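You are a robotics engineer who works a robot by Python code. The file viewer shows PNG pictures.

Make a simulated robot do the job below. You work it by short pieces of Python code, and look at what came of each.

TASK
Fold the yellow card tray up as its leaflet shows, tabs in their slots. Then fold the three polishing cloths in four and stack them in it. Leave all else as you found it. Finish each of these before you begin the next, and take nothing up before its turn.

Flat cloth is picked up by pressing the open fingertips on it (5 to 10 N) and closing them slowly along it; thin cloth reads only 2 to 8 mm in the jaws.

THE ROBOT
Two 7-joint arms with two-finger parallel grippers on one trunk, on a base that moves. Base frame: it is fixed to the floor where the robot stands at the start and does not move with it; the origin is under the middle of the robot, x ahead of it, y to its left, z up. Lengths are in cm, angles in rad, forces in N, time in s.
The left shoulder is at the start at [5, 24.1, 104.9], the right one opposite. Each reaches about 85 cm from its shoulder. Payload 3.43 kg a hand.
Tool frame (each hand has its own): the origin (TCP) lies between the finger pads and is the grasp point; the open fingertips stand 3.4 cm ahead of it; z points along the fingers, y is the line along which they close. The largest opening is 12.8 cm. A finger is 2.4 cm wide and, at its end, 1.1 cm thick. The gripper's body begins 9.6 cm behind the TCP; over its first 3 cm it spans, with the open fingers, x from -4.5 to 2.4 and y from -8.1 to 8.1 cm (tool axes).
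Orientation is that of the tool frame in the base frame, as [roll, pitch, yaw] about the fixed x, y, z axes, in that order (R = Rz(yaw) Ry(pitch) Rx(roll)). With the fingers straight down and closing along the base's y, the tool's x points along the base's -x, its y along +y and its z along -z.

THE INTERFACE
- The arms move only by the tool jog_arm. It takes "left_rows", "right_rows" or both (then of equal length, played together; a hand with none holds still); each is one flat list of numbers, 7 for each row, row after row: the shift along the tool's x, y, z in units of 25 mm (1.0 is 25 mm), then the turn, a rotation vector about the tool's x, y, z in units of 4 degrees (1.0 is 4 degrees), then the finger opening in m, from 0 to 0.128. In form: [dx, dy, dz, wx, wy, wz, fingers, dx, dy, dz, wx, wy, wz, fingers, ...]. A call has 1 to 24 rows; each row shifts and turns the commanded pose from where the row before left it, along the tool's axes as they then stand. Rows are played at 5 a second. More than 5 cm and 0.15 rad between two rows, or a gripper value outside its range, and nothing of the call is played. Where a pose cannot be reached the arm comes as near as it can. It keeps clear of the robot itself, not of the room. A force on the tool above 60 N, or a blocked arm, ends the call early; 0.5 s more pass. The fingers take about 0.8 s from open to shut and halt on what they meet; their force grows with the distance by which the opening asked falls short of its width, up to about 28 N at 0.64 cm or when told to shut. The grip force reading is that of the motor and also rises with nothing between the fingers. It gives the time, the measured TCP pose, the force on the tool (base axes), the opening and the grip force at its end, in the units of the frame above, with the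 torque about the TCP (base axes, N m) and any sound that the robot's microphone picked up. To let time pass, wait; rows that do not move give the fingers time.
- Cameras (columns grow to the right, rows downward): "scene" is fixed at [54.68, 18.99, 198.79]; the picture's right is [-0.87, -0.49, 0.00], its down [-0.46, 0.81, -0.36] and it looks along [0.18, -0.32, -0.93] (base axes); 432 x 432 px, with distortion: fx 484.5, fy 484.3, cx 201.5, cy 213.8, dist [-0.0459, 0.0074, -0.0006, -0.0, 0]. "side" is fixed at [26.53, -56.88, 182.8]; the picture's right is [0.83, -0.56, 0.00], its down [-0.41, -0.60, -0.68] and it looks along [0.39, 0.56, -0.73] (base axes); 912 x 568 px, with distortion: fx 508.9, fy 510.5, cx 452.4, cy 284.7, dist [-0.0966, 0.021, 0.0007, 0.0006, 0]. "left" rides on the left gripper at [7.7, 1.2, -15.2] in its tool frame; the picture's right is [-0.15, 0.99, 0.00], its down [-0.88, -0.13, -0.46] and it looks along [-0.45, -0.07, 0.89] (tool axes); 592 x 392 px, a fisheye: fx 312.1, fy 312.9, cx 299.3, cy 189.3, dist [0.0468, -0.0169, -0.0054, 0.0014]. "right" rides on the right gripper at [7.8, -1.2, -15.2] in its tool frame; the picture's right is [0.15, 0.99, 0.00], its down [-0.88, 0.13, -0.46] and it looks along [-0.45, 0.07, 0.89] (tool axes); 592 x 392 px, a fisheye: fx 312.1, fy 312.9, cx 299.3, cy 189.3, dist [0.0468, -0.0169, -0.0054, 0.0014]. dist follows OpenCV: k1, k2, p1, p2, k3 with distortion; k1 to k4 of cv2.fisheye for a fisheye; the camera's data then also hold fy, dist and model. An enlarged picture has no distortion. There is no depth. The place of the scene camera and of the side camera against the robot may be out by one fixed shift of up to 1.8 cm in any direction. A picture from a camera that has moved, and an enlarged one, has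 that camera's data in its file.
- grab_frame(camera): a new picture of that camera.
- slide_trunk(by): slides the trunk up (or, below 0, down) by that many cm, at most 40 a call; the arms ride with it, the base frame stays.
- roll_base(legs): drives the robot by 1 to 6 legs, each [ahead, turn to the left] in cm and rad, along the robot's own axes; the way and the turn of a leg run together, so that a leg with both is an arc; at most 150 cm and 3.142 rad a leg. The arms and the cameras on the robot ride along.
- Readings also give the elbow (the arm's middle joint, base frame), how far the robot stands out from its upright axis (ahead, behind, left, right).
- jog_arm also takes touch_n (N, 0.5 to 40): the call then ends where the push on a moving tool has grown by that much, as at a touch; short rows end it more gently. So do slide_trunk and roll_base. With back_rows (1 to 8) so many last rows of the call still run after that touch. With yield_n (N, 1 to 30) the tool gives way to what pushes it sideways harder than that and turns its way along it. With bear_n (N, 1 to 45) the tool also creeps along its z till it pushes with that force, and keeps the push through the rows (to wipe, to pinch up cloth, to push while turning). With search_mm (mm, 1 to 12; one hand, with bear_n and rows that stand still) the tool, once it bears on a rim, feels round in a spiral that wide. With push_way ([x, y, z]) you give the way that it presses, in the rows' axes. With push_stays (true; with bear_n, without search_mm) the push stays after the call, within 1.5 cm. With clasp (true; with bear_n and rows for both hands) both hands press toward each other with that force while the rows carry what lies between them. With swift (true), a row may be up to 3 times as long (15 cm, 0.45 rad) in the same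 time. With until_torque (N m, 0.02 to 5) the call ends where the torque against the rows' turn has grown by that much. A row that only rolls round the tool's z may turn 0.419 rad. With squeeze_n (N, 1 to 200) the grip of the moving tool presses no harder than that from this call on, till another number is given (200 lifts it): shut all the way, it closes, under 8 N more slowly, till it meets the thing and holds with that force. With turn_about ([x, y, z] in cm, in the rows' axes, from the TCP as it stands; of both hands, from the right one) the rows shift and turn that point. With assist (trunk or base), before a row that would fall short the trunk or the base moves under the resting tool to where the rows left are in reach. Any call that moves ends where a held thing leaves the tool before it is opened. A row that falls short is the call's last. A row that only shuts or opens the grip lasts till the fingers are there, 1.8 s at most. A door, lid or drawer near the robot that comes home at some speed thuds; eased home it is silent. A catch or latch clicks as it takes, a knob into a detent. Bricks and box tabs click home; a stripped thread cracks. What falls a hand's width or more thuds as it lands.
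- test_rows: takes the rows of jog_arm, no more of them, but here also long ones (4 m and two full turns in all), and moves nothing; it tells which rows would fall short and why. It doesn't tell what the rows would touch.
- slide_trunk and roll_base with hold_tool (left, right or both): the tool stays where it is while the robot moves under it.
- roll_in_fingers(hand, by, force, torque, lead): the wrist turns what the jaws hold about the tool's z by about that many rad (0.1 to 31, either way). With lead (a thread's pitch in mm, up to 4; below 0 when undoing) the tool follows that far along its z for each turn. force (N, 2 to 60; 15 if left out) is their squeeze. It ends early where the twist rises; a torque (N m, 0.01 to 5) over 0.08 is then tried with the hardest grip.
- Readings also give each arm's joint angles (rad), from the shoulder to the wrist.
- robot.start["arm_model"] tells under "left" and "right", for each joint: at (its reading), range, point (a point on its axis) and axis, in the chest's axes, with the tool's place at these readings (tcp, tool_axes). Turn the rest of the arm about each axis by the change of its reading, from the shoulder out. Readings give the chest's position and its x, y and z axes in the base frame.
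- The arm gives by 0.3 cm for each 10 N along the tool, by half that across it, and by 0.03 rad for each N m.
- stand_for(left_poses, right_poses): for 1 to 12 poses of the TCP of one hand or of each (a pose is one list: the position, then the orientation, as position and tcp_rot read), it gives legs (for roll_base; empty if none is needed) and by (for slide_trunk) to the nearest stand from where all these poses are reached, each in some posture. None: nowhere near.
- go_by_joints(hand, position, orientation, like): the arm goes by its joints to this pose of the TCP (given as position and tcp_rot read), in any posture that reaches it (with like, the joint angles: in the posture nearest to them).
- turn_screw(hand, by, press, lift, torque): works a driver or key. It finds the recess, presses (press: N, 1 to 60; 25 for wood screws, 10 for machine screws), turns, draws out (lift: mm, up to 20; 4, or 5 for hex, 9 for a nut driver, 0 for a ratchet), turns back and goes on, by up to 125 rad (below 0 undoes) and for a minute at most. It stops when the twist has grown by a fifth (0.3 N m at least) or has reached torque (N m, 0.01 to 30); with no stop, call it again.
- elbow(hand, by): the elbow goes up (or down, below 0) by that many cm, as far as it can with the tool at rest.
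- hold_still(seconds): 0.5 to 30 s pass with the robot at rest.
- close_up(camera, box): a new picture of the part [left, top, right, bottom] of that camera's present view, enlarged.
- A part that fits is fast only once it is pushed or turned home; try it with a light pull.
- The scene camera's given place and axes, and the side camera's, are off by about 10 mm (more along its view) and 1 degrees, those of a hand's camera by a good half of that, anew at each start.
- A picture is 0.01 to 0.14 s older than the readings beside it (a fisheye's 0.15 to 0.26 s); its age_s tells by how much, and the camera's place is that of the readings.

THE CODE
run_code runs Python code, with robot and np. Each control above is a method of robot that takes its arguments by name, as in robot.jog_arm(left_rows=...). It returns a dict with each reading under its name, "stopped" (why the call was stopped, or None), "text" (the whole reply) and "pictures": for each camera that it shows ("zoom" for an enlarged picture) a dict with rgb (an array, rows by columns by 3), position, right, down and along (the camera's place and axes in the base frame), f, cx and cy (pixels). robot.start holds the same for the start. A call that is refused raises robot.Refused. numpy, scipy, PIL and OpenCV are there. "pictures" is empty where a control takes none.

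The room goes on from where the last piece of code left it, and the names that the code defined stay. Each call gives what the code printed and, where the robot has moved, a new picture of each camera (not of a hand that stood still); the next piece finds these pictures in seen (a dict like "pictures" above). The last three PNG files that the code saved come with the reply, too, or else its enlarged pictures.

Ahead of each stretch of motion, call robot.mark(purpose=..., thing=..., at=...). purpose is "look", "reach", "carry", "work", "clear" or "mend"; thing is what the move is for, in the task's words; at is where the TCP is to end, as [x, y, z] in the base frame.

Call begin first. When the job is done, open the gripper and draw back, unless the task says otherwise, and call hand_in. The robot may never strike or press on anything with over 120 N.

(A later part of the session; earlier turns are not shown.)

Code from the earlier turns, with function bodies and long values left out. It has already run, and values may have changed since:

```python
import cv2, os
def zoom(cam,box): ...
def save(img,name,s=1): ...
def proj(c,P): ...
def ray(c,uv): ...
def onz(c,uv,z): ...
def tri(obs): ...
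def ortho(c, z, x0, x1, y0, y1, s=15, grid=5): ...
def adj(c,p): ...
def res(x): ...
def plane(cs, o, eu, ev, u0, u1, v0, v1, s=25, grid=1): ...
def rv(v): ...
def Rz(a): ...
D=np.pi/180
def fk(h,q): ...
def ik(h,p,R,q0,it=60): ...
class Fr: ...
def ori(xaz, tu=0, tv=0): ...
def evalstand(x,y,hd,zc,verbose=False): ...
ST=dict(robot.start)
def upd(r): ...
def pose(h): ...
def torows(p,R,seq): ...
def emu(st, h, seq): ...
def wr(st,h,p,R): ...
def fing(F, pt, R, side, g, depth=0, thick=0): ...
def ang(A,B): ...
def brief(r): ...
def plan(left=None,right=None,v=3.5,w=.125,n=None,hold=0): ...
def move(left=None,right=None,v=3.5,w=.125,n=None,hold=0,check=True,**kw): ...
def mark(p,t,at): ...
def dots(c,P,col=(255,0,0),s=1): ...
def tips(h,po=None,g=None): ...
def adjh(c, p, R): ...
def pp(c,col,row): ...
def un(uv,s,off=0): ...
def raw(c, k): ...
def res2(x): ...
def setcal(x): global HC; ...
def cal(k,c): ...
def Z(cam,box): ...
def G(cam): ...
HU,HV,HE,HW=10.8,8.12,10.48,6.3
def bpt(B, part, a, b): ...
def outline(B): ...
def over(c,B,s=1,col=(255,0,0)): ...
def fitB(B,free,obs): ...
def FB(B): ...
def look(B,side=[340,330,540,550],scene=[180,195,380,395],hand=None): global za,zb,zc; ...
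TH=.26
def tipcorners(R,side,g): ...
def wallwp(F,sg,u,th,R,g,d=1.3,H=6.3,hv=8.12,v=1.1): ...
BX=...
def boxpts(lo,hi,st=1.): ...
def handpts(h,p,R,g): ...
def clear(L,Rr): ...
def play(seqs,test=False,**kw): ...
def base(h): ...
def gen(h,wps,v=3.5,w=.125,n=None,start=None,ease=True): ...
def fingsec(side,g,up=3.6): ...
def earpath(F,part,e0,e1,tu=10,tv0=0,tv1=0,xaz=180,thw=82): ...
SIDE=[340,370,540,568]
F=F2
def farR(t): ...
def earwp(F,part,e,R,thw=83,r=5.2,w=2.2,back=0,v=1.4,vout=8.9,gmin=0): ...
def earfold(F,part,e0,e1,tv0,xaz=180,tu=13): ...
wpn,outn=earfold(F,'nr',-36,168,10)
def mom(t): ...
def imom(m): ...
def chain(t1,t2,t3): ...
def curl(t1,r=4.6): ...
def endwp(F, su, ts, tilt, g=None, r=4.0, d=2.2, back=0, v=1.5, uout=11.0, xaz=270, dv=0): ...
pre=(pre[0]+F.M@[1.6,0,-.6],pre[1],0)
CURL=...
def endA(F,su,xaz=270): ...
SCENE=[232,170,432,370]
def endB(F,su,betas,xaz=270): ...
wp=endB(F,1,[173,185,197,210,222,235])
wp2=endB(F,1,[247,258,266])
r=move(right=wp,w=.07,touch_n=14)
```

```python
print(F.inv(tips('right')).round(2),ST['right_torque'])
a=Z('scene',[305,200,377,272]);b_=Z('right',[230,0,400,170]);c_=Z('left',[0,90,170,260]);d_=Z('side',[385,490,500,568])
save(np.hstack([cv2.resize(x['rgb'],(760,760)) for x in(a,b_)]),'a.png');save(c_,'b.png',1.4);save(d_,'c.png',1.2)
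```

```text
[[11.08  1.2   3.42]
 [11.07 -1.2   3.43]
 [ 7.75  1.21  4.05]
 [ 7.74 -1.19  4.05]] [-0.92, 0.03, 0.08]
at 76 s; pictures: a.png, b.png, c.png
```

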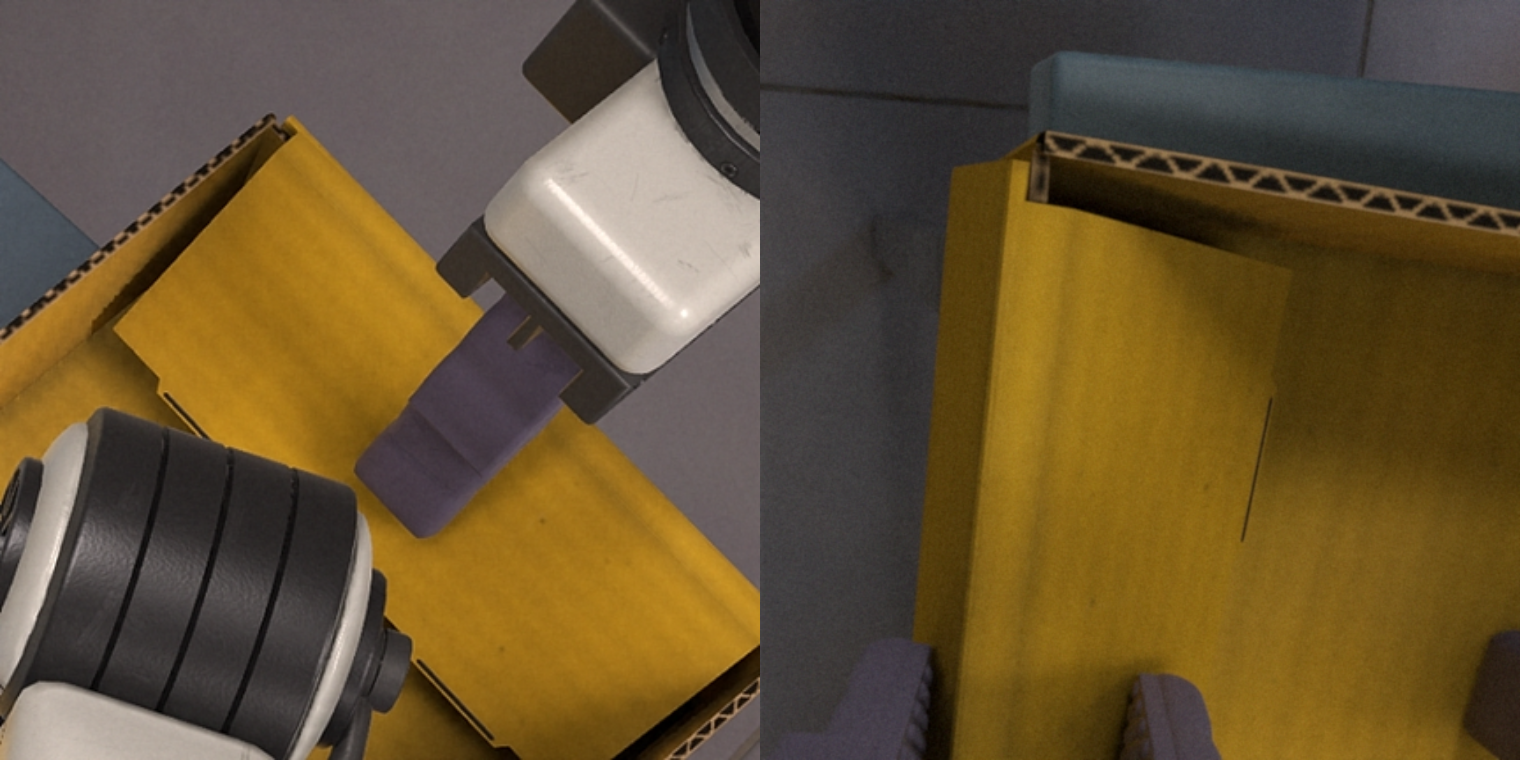

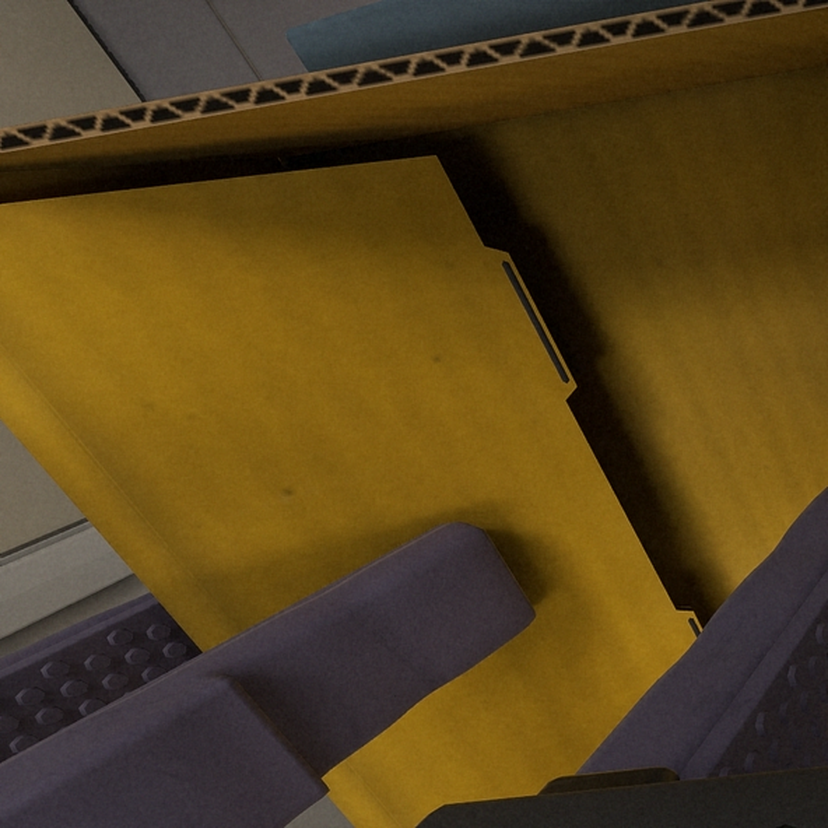

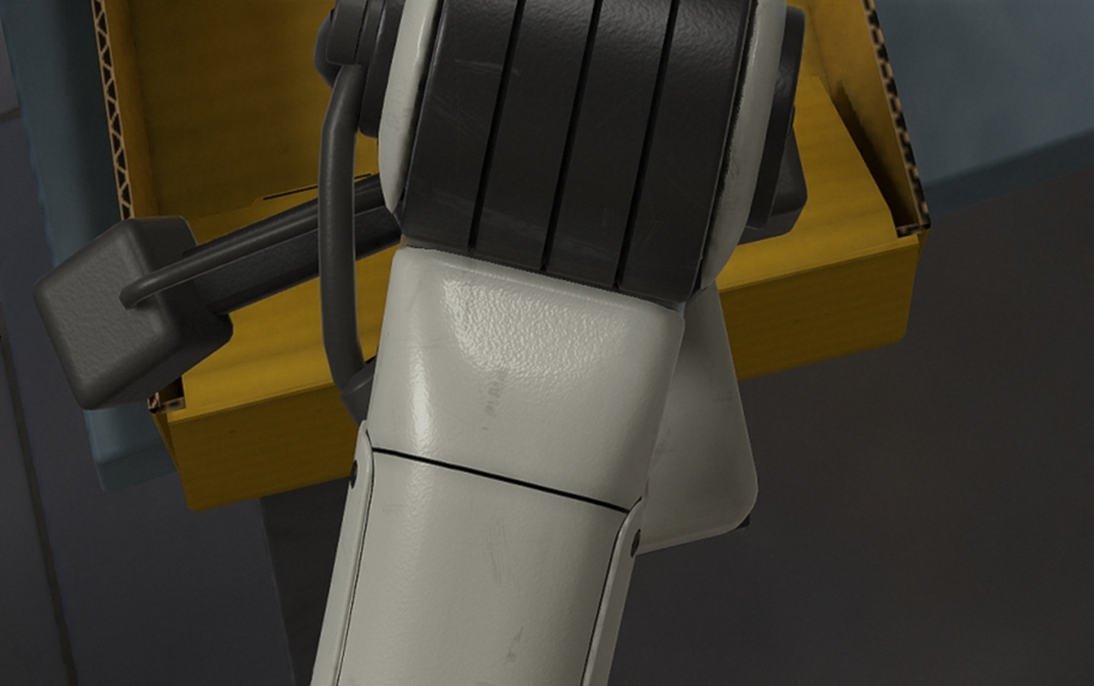

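```python
def endB(F,su,betas,xaz=270,r=4.0):
    wp=[]
    for b in betas:
        tilt=float(np.interp(b,[165,185,210,235,258,268],[25,21,13,8,2,0]));uo=float(np.interp(b,[163,185,230,262],[13.6,11.4,11.25,11.1]))
        wp.append(endwp(F,su,(90,(b-90)/2,(b-90)/2),tilt,None,r=r,uout=uo,v=.6,xaz=xaz))
    return wp
wp=endB(F,1,[235,247,258])
fin=(F.P(10.55,0,5.6),F.R(ori(270)),0)
wp+=[(fin[0],fin[1],.012,.6),fin]
print([clear(pose('left')+(.1,),x) for x in wp])
r=move(right=wp,w=.05,hold=3)
print(F.inv(tips('right')).round(2))
BX.update(r1=90,r2=90,r3=90,n=87,f=87);look(BX,SIDE,SCENE,hand=('left',[0,60,200,300]))
```

```text
[2.7, 2.2, 1.8, 1.7, 1.7]
9 rows: every row is in reach
t 77.4 stopped: None
  left [49.5, -14.43, 83.66] [-3.14, 0.009, 2.768] F [-0.8, -2.7, 25.6] gap 9.96 0.1 q [1.731, -0.094, -1.726, 1.196, -1.363, 1.47, -2.129]
  right [43.24, -30.83, 86.76] [3.119, 0.004, 2.77] F [-2.3, 2.1, 17.6] gap 1.95 28.3 q [1.271, 0.946, -1.023, 1.958, -1.614, 1.892, -1.932]
  > right joints allow a turn about the tool's z of: [4.887, -1.047]
[[11.06  1.23  3.14]
 [11.05 -1.17  3.13]
 [ 9.11  1.23  3.19]
 [ 9.1  -1.17  3.18]]
at 77 s; pictures: scene, right, side, a.png, b.png, c.png
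```

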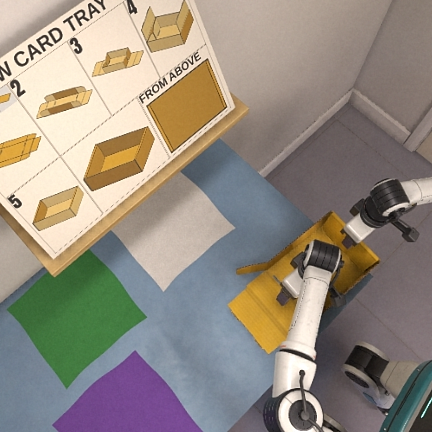

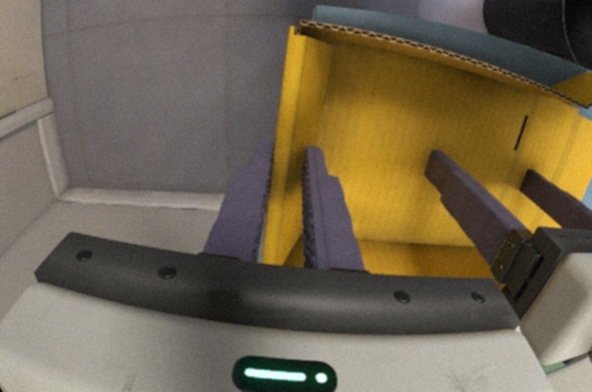

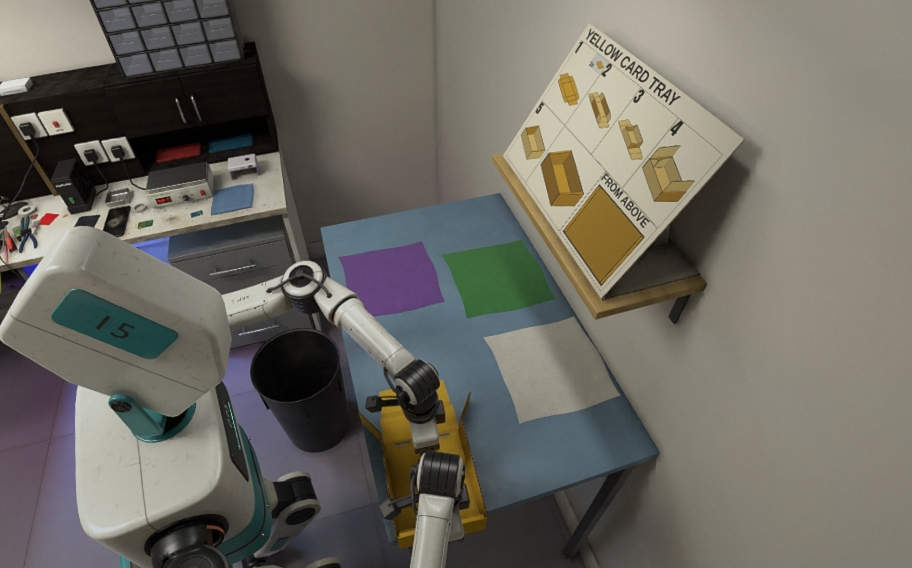

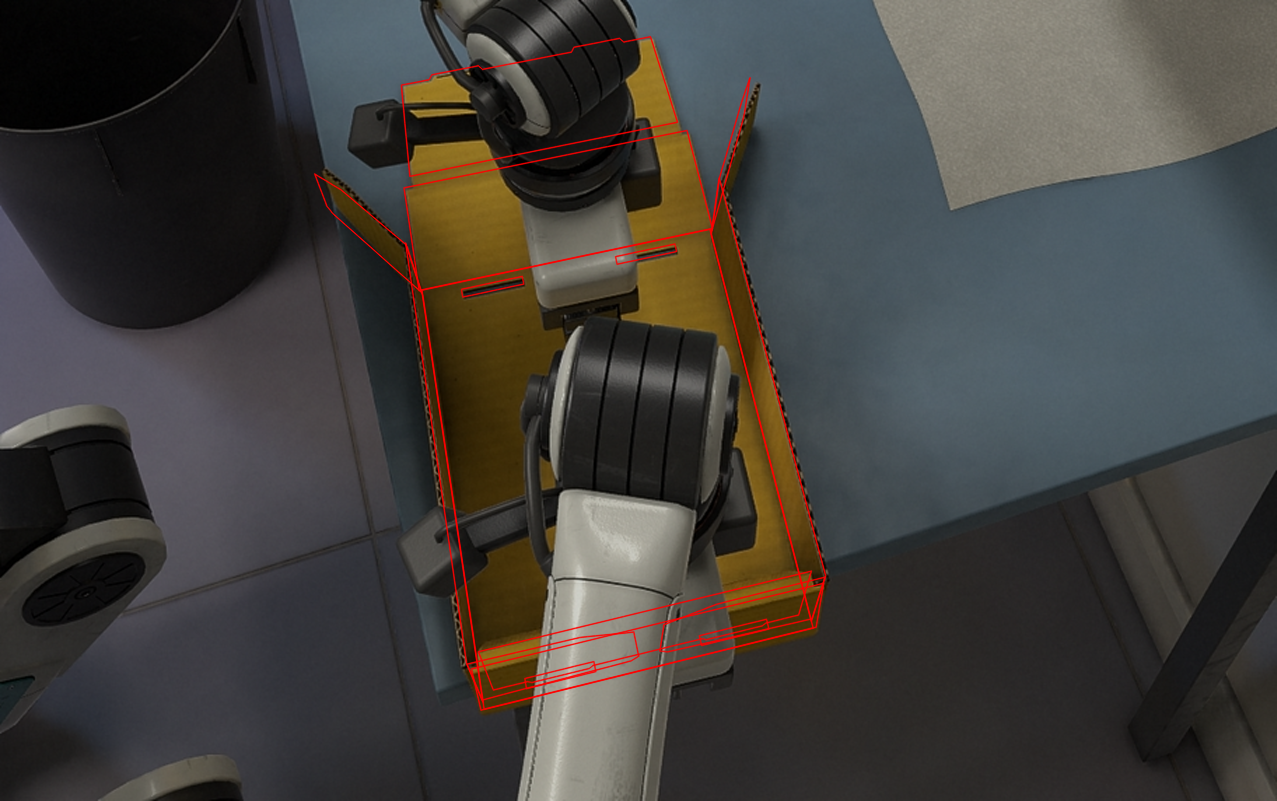

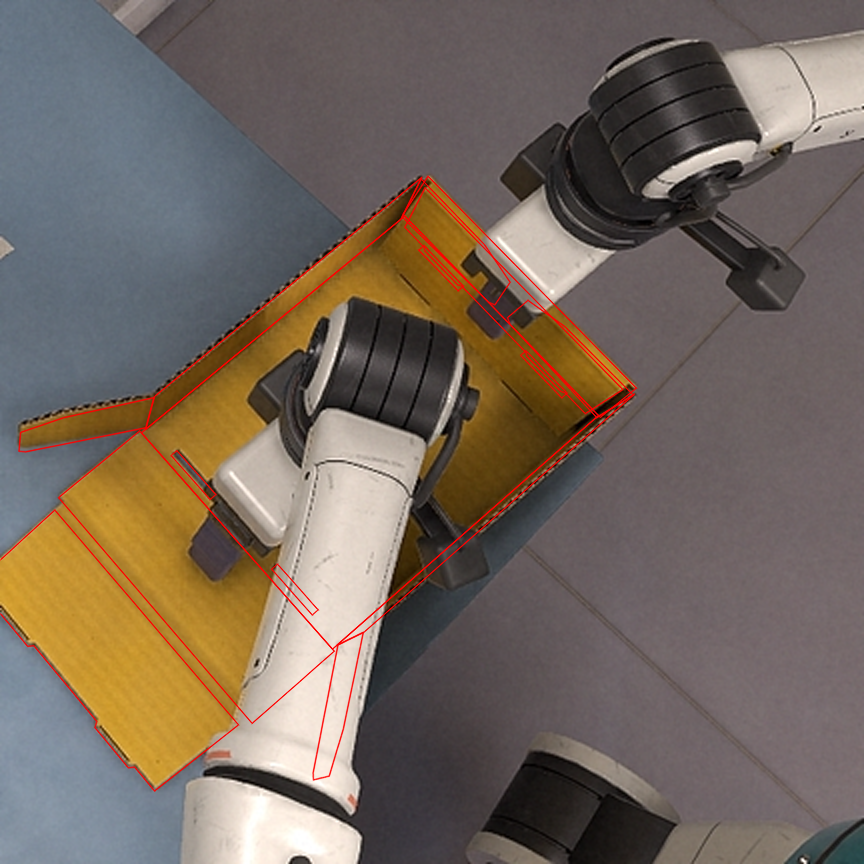

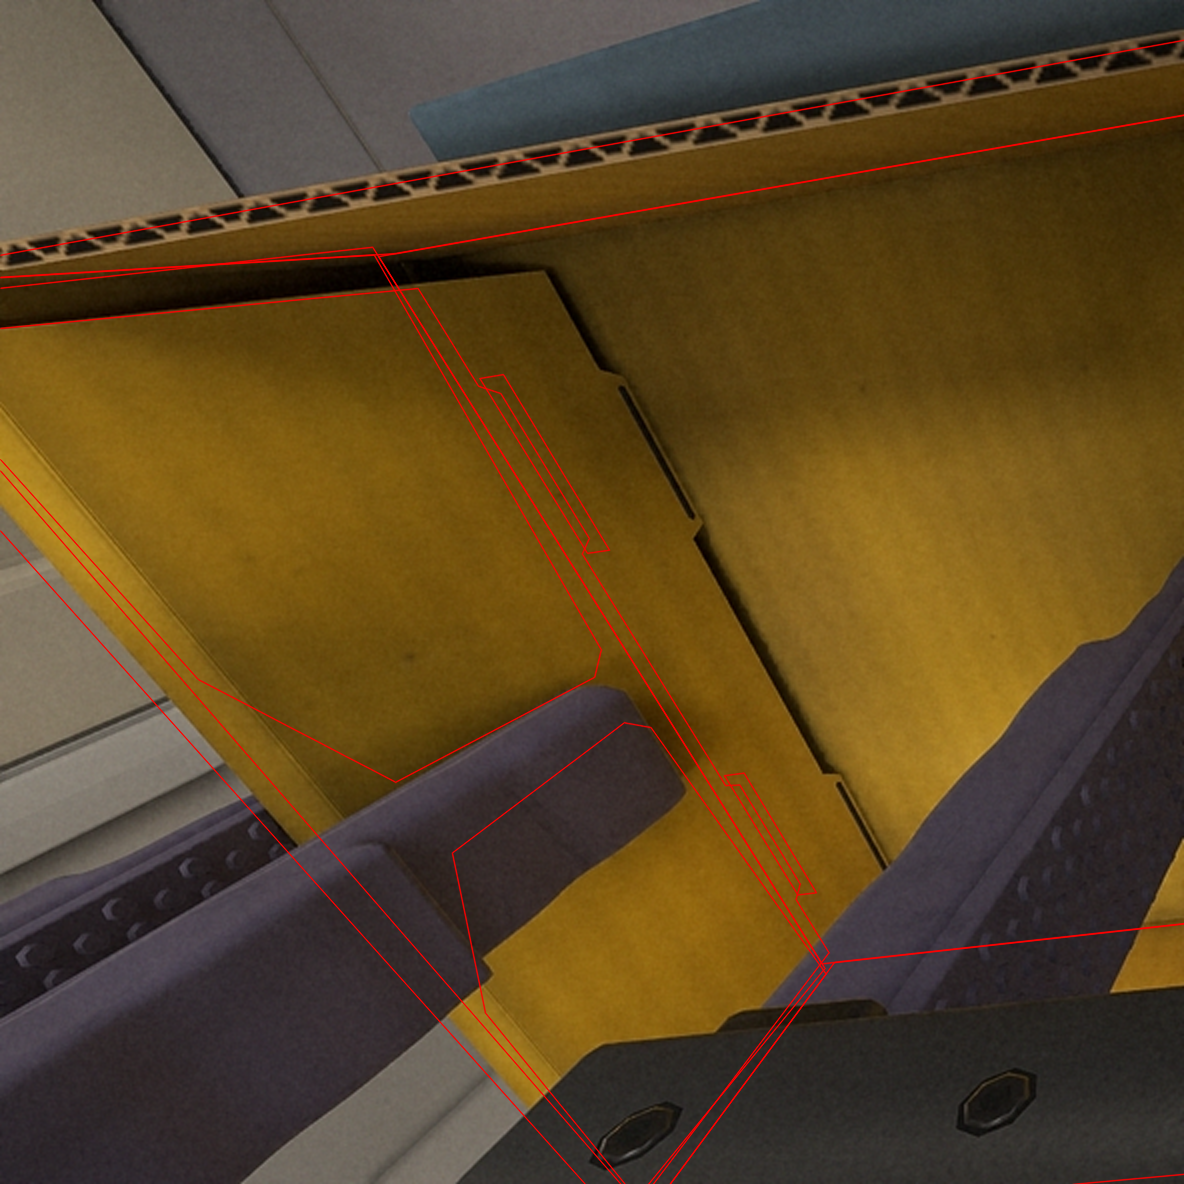

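```python
wp=[(F.P(10.25,0,6.55),F.R(ori(270)),0,.4),(F.P(10.45,0,6.85),F.R(ori(270)),0,.2)]
mark('work','press the right tabs of the yellow card tray into their slots',wp[-1][0])
r=move(right=wp,hold=3)
print(F.inv(tips('right')).round(2))
look(BX,SIDE,SCENE,hand=('left',[0,60,200,300]))
```

```text
9 rows: every row is in reach
t 79.3 stopped: None
  left [49.53, -14.42, 83.69] [-3.135, 0.005, 2.768] F [-2.4, 2.7, 26.3] gap 9.96 0.0 q [1.733, -0.087, -1.721, 1.201, -1.36, 1.47, -2.128]
  right [43.24, -30.91, 86.99] [3.124, 0.0, 2.77] F [-3.4, -1.5, -5.2] gap 1.86 26.2 q [1.396, 0.977, -1.171, 1.957, -1.559, 1.827, -1.929]
  > right joints allow a turn about the tool's z of: [4.887, -1.047]
[[11.11  1.24  3.37]
 [11.1  -1.16  3.37]
 [ 9.25  1.25  3.41]
 [ 9.24 -1.15  3.41]]
at 79 s; pictures: scene, side, a.png, b.png, c.png
```

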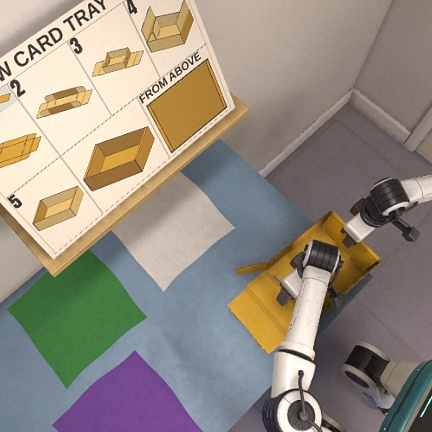

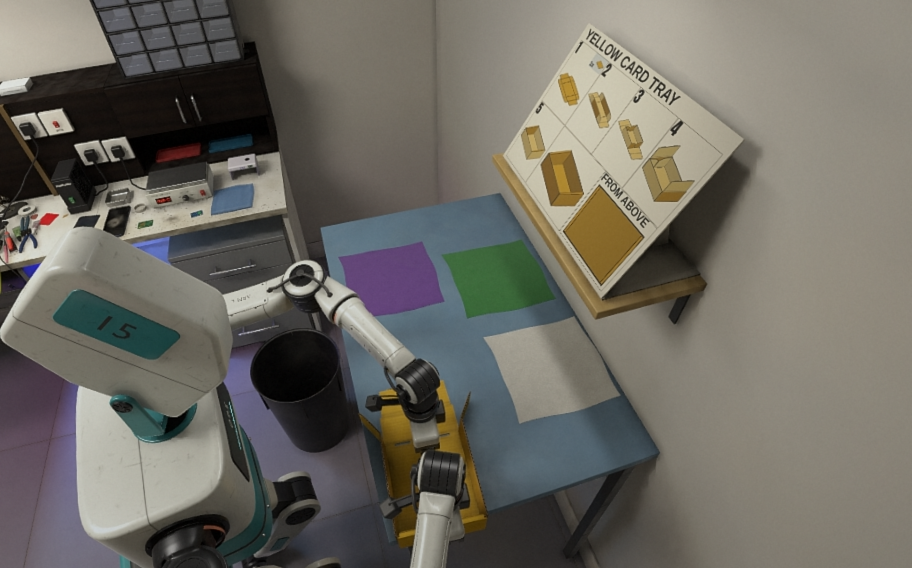

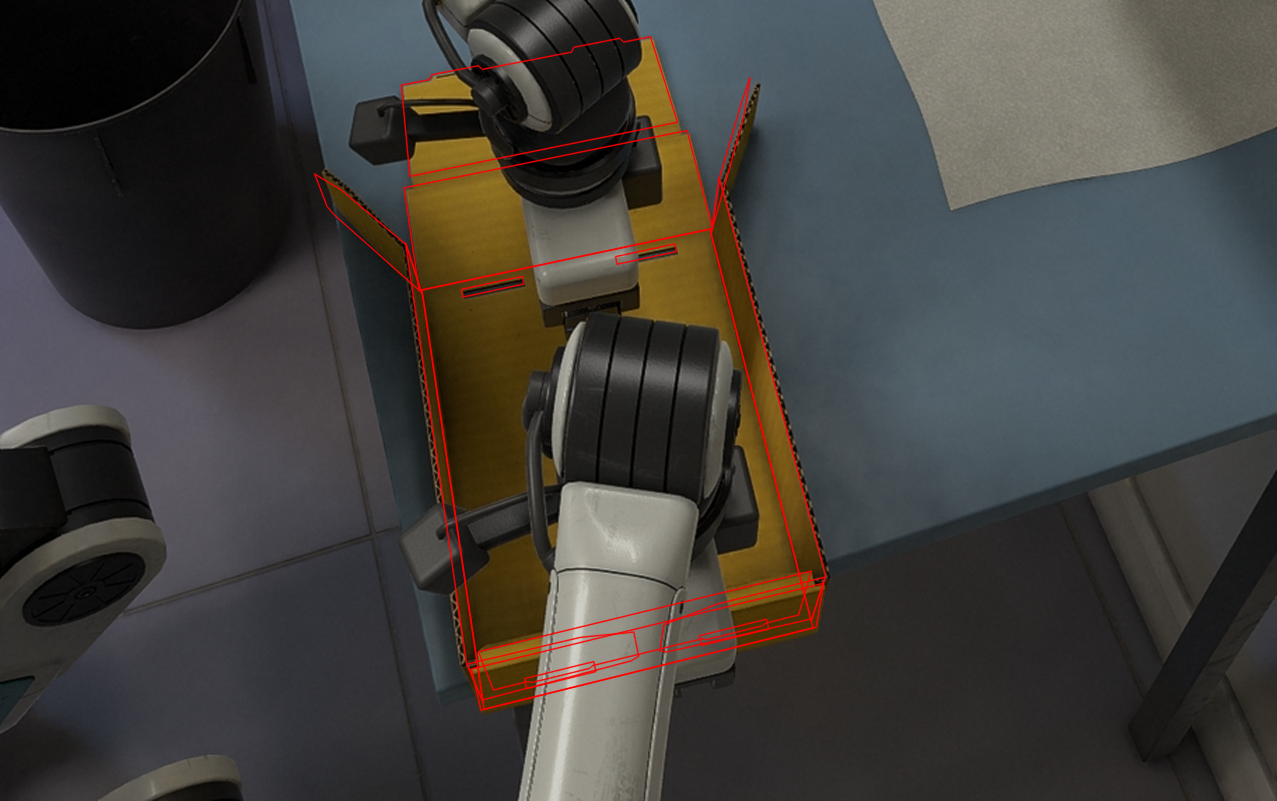

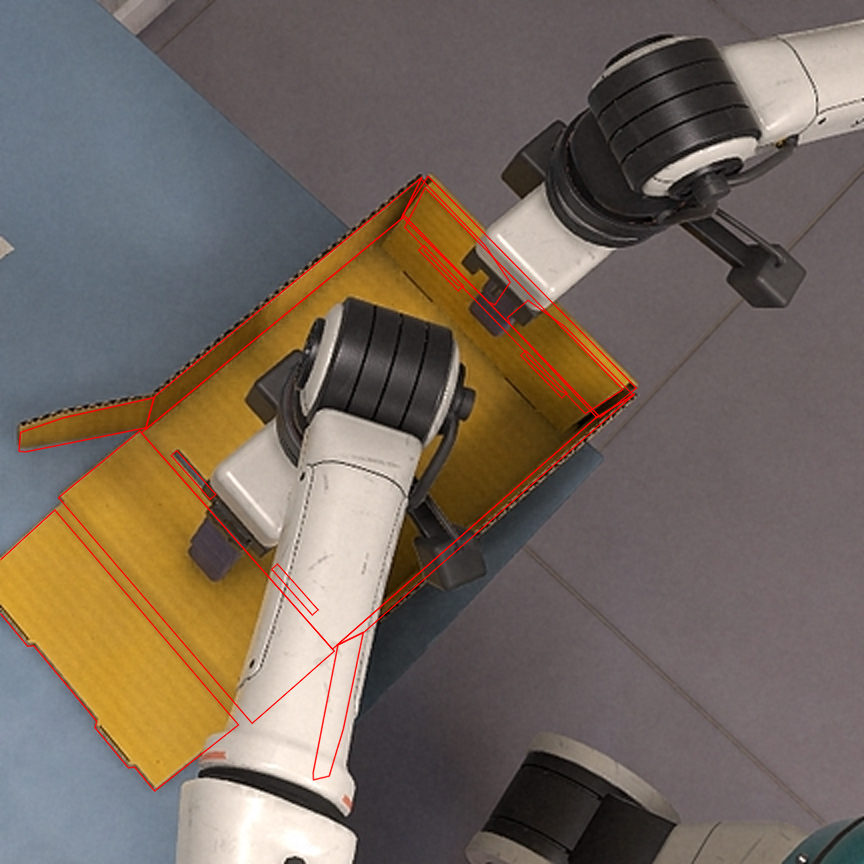

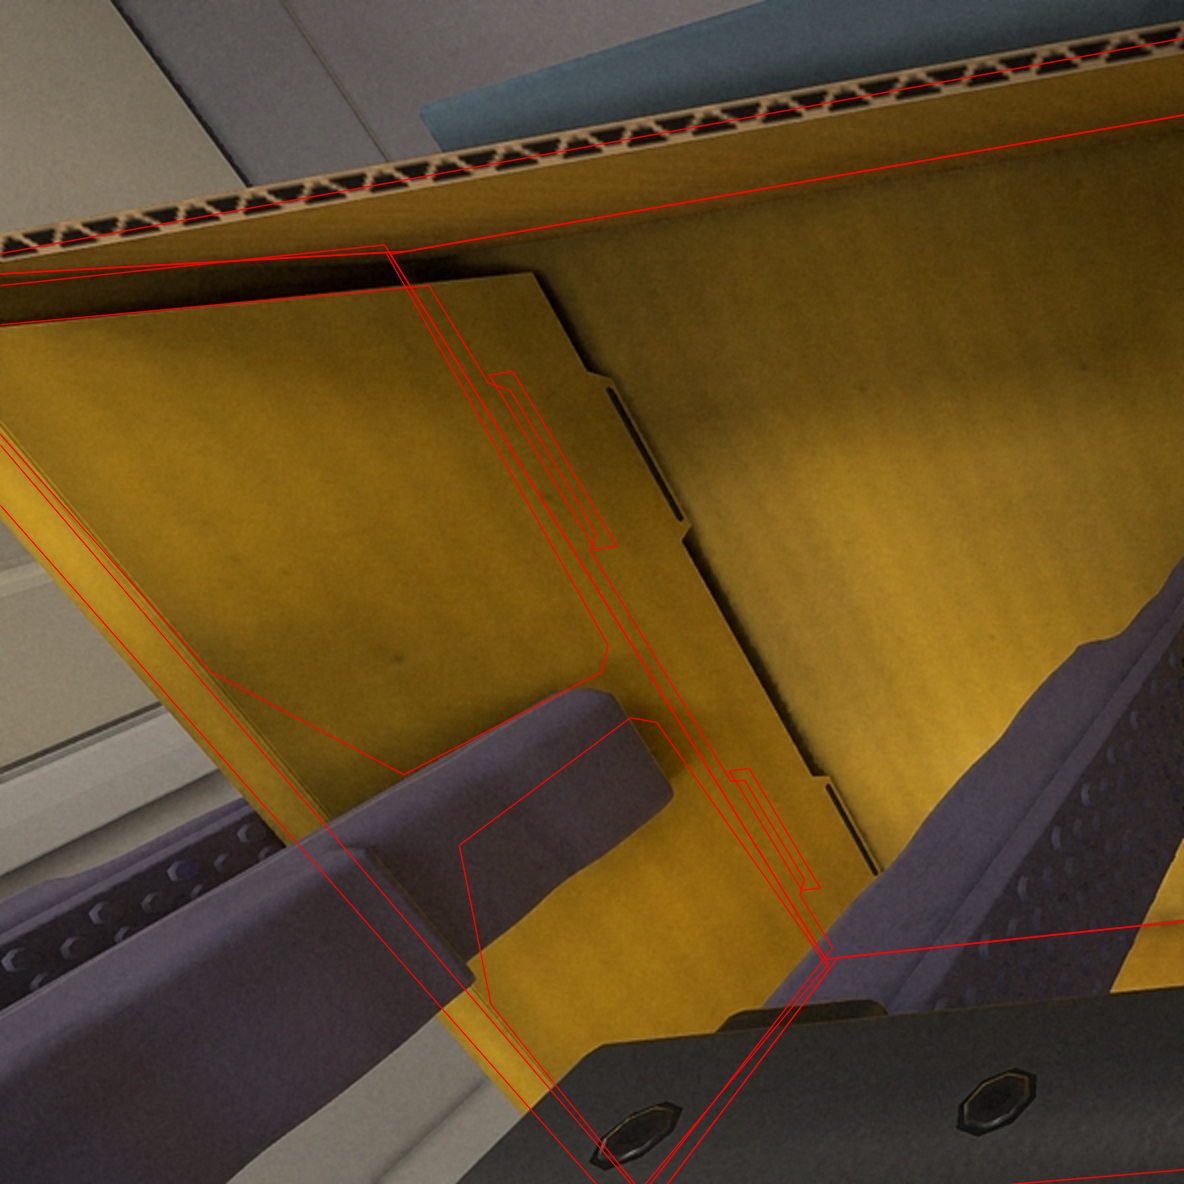

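```python
R0=F.R(ori(270))
def sq(F,su,uo,g,w,v=.6,xaz=270): return (F.P(su*(uo-g*50),0,w+3.4),F.R(ori(xaz)),g,v)
wp=[sq(F,1,11.3,.026,3.35,.3),sq(F,1,11.35,.031,2.2,.6),sq(F,1,11.35,.036,.95,.6),sq(F,1,11.15,.026,.85,.3),sq(F,1,11.1,.016,.85,.3),sq(F,1,11.08,.009,.85,.3),(F.P(10.62,0,4.25),R0,0)]
print([clear(pose('left')+(.1,),x) for x in wp])
r=move(right=wp,hold=3)
print(F.inv(tips('right')).round(2))
look(BX,SIDE,SCENE,hand=('left',[0,60,200,300]))
```

```text
[1.3, 1.1, 0.8, 1.1, 1.6, 1.9, 1.9]
14 rows: every row is in reach
t 82.2 stopped: None
  left [49.52, -14.43, 83.66] [-3.14, 0.009, 2.768] F [-0.8, 0.0, 24.8] gap 9.96 0.0 q [1.733, -0.093, -1.724, 1.197, -1.361, 1.471, -2.128]
  right [43.28, -30.91, 85.06] [3.112, 0.002, 2.773] F [0.0, -1.9, 10.7] gap 1.95 25.3 q [1.351, 0.993, -1.182, 1.967, -1.592, 1.777, -1.943]
  > right joints allow a turn about the tool's z of: [4.887, -1.047]
[[11.09  1.29  1.44]
 [11.09 -1.11  1.43]
 [ 9.14  1.29  1.49]
 [ 9.14 -1.11  1.49]]
at 82 s; pictures: scene, right, side, a.png, b.png, c.png
```

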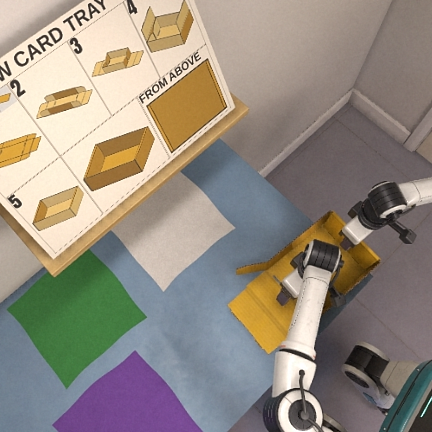

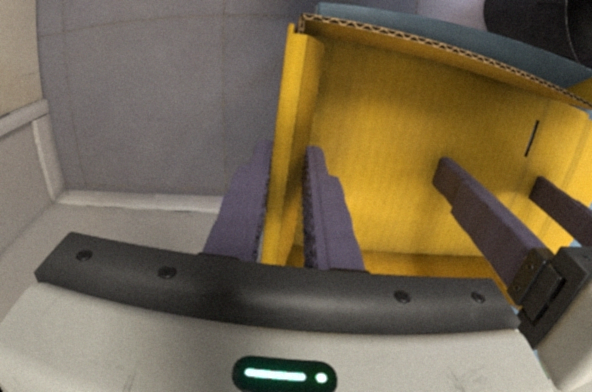

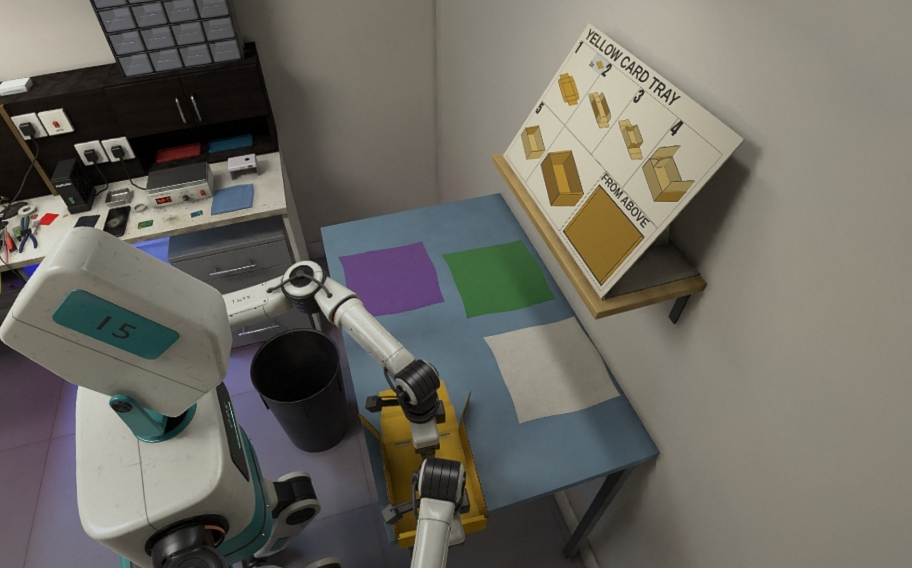

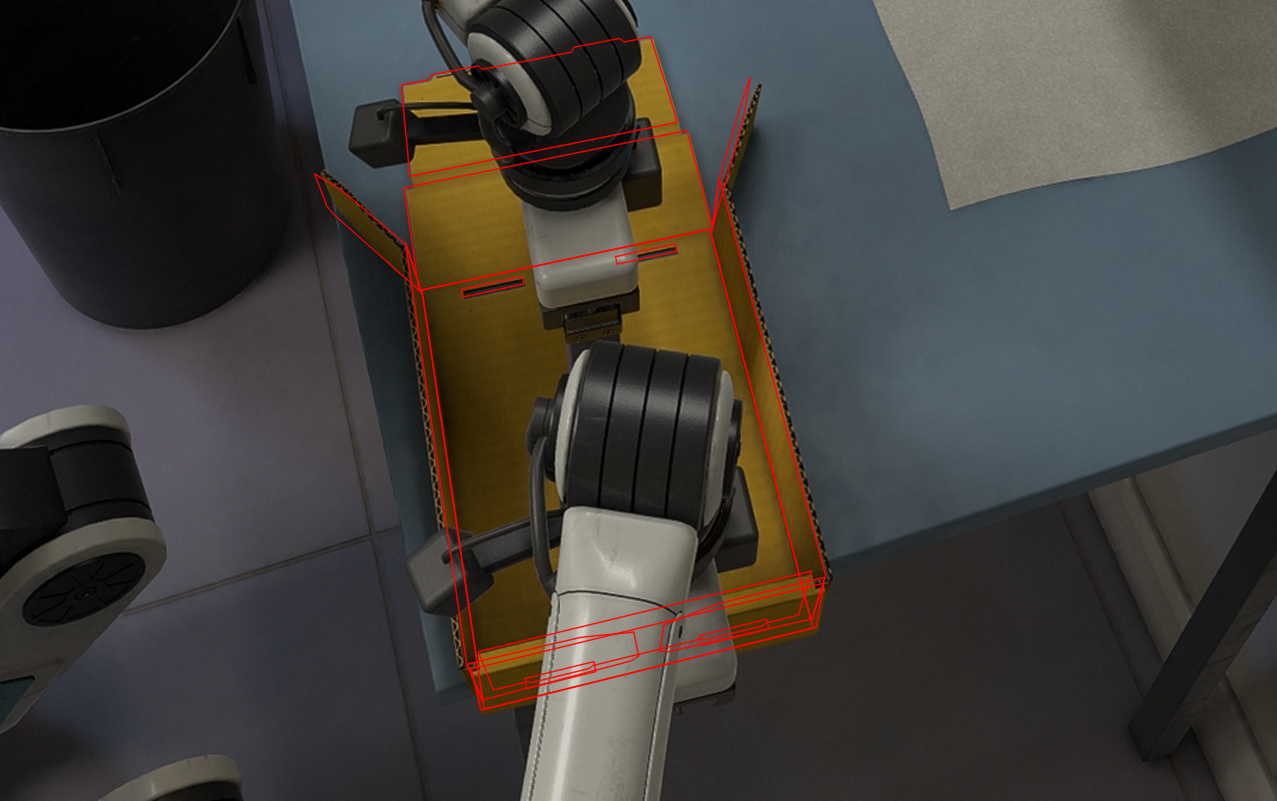

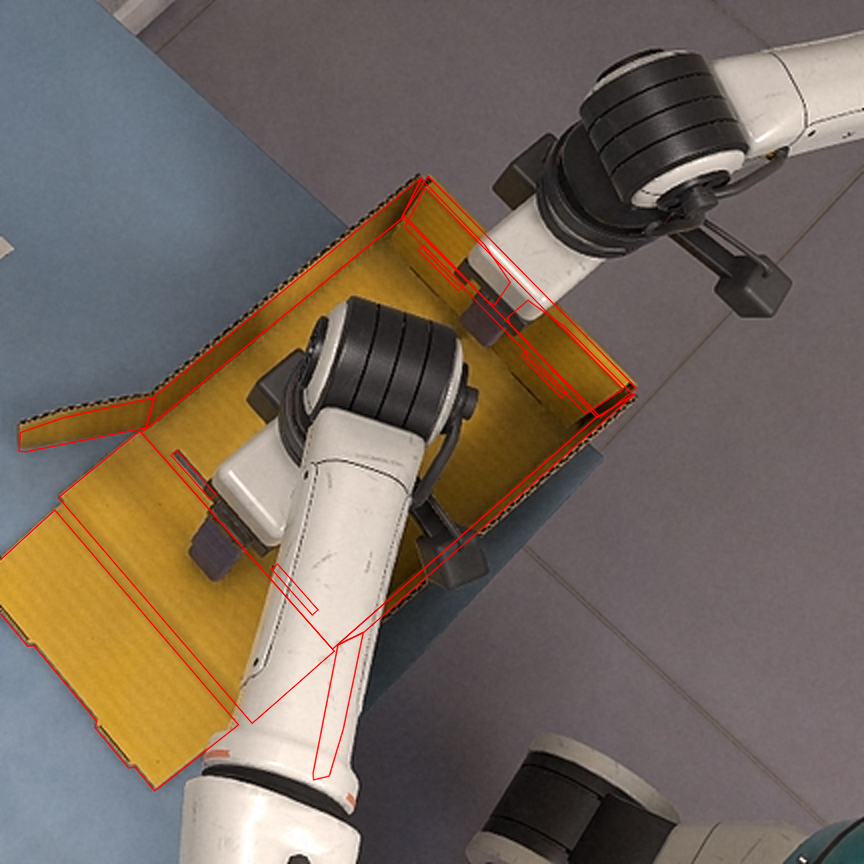

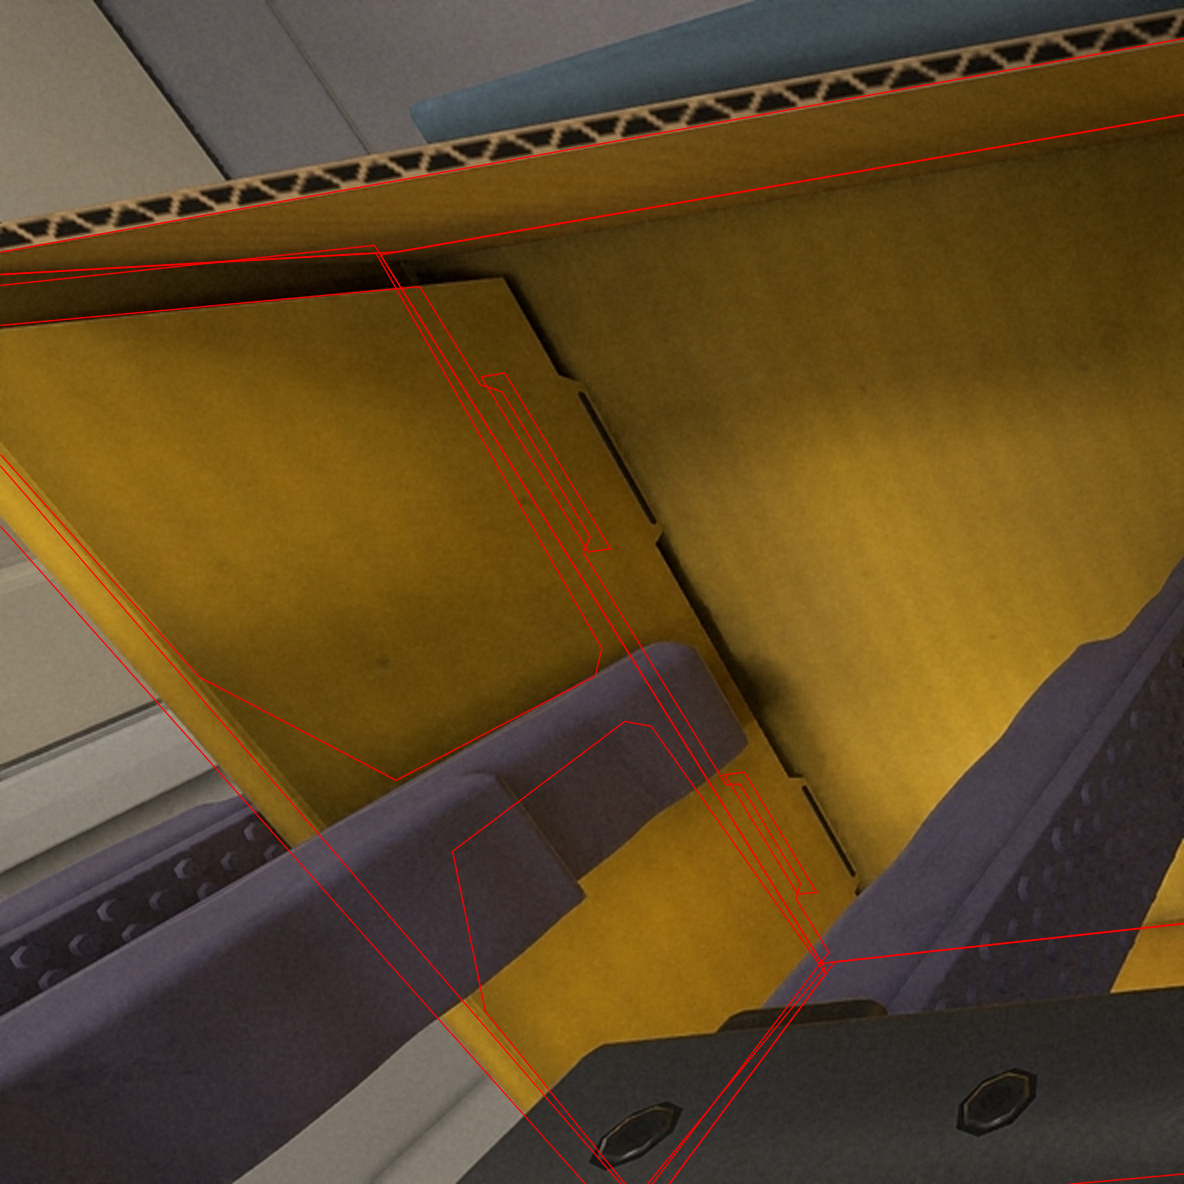

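```python
def ip(F,su,ui,g,w,v=.3,xaz=270): return (F.P(su*(ui+g*50),0,w+3.4),F.R(ori(xaz)),g,v)
wp=[ip(F,1,9.1,.03,1.25,.3),ip(F,1,9.15,.03,1.3,.03),ip(F,1,10.75,.03,1.75,.2)]
r=move(right=wp,hold=2)
print(F.inv(tips('right')).round(2))
look(BX,SIDE,SCENE,hand=('left',[0,60,200,300]))
```

```text
16 rows: every row is in reach
t 85.5 stopped: None
  left [49.43, -14.67, 83.66] [-3.14, 0.009, 2.768] F [-2.2, -5.7, 25.0] gap 9.96 0.2 q [1.735, -0.099, -1.724, 1.194, -1.361, 1.47, -2.126]
  right [42.77, -32.07, 85.33] [3.11, -0.002, 2.777] F [3.7, 13.4, -2.1] gap 3.18 6.2 q [1.349, 1.031, -1.171, 1.976, -1.576, 1.778, -1.976]
  > right joints allow a turn about the tool's z of: [4.887, -0.873]
[[12.96  1.22  1.68]
 [12.97 -1.18  1.68]
 [ 9.78  1.21  1.78]
 [ 9.79 -1.19  1.78]]
at 86 s; pictures: scene, right, side, a.png, b.png, c.png
```

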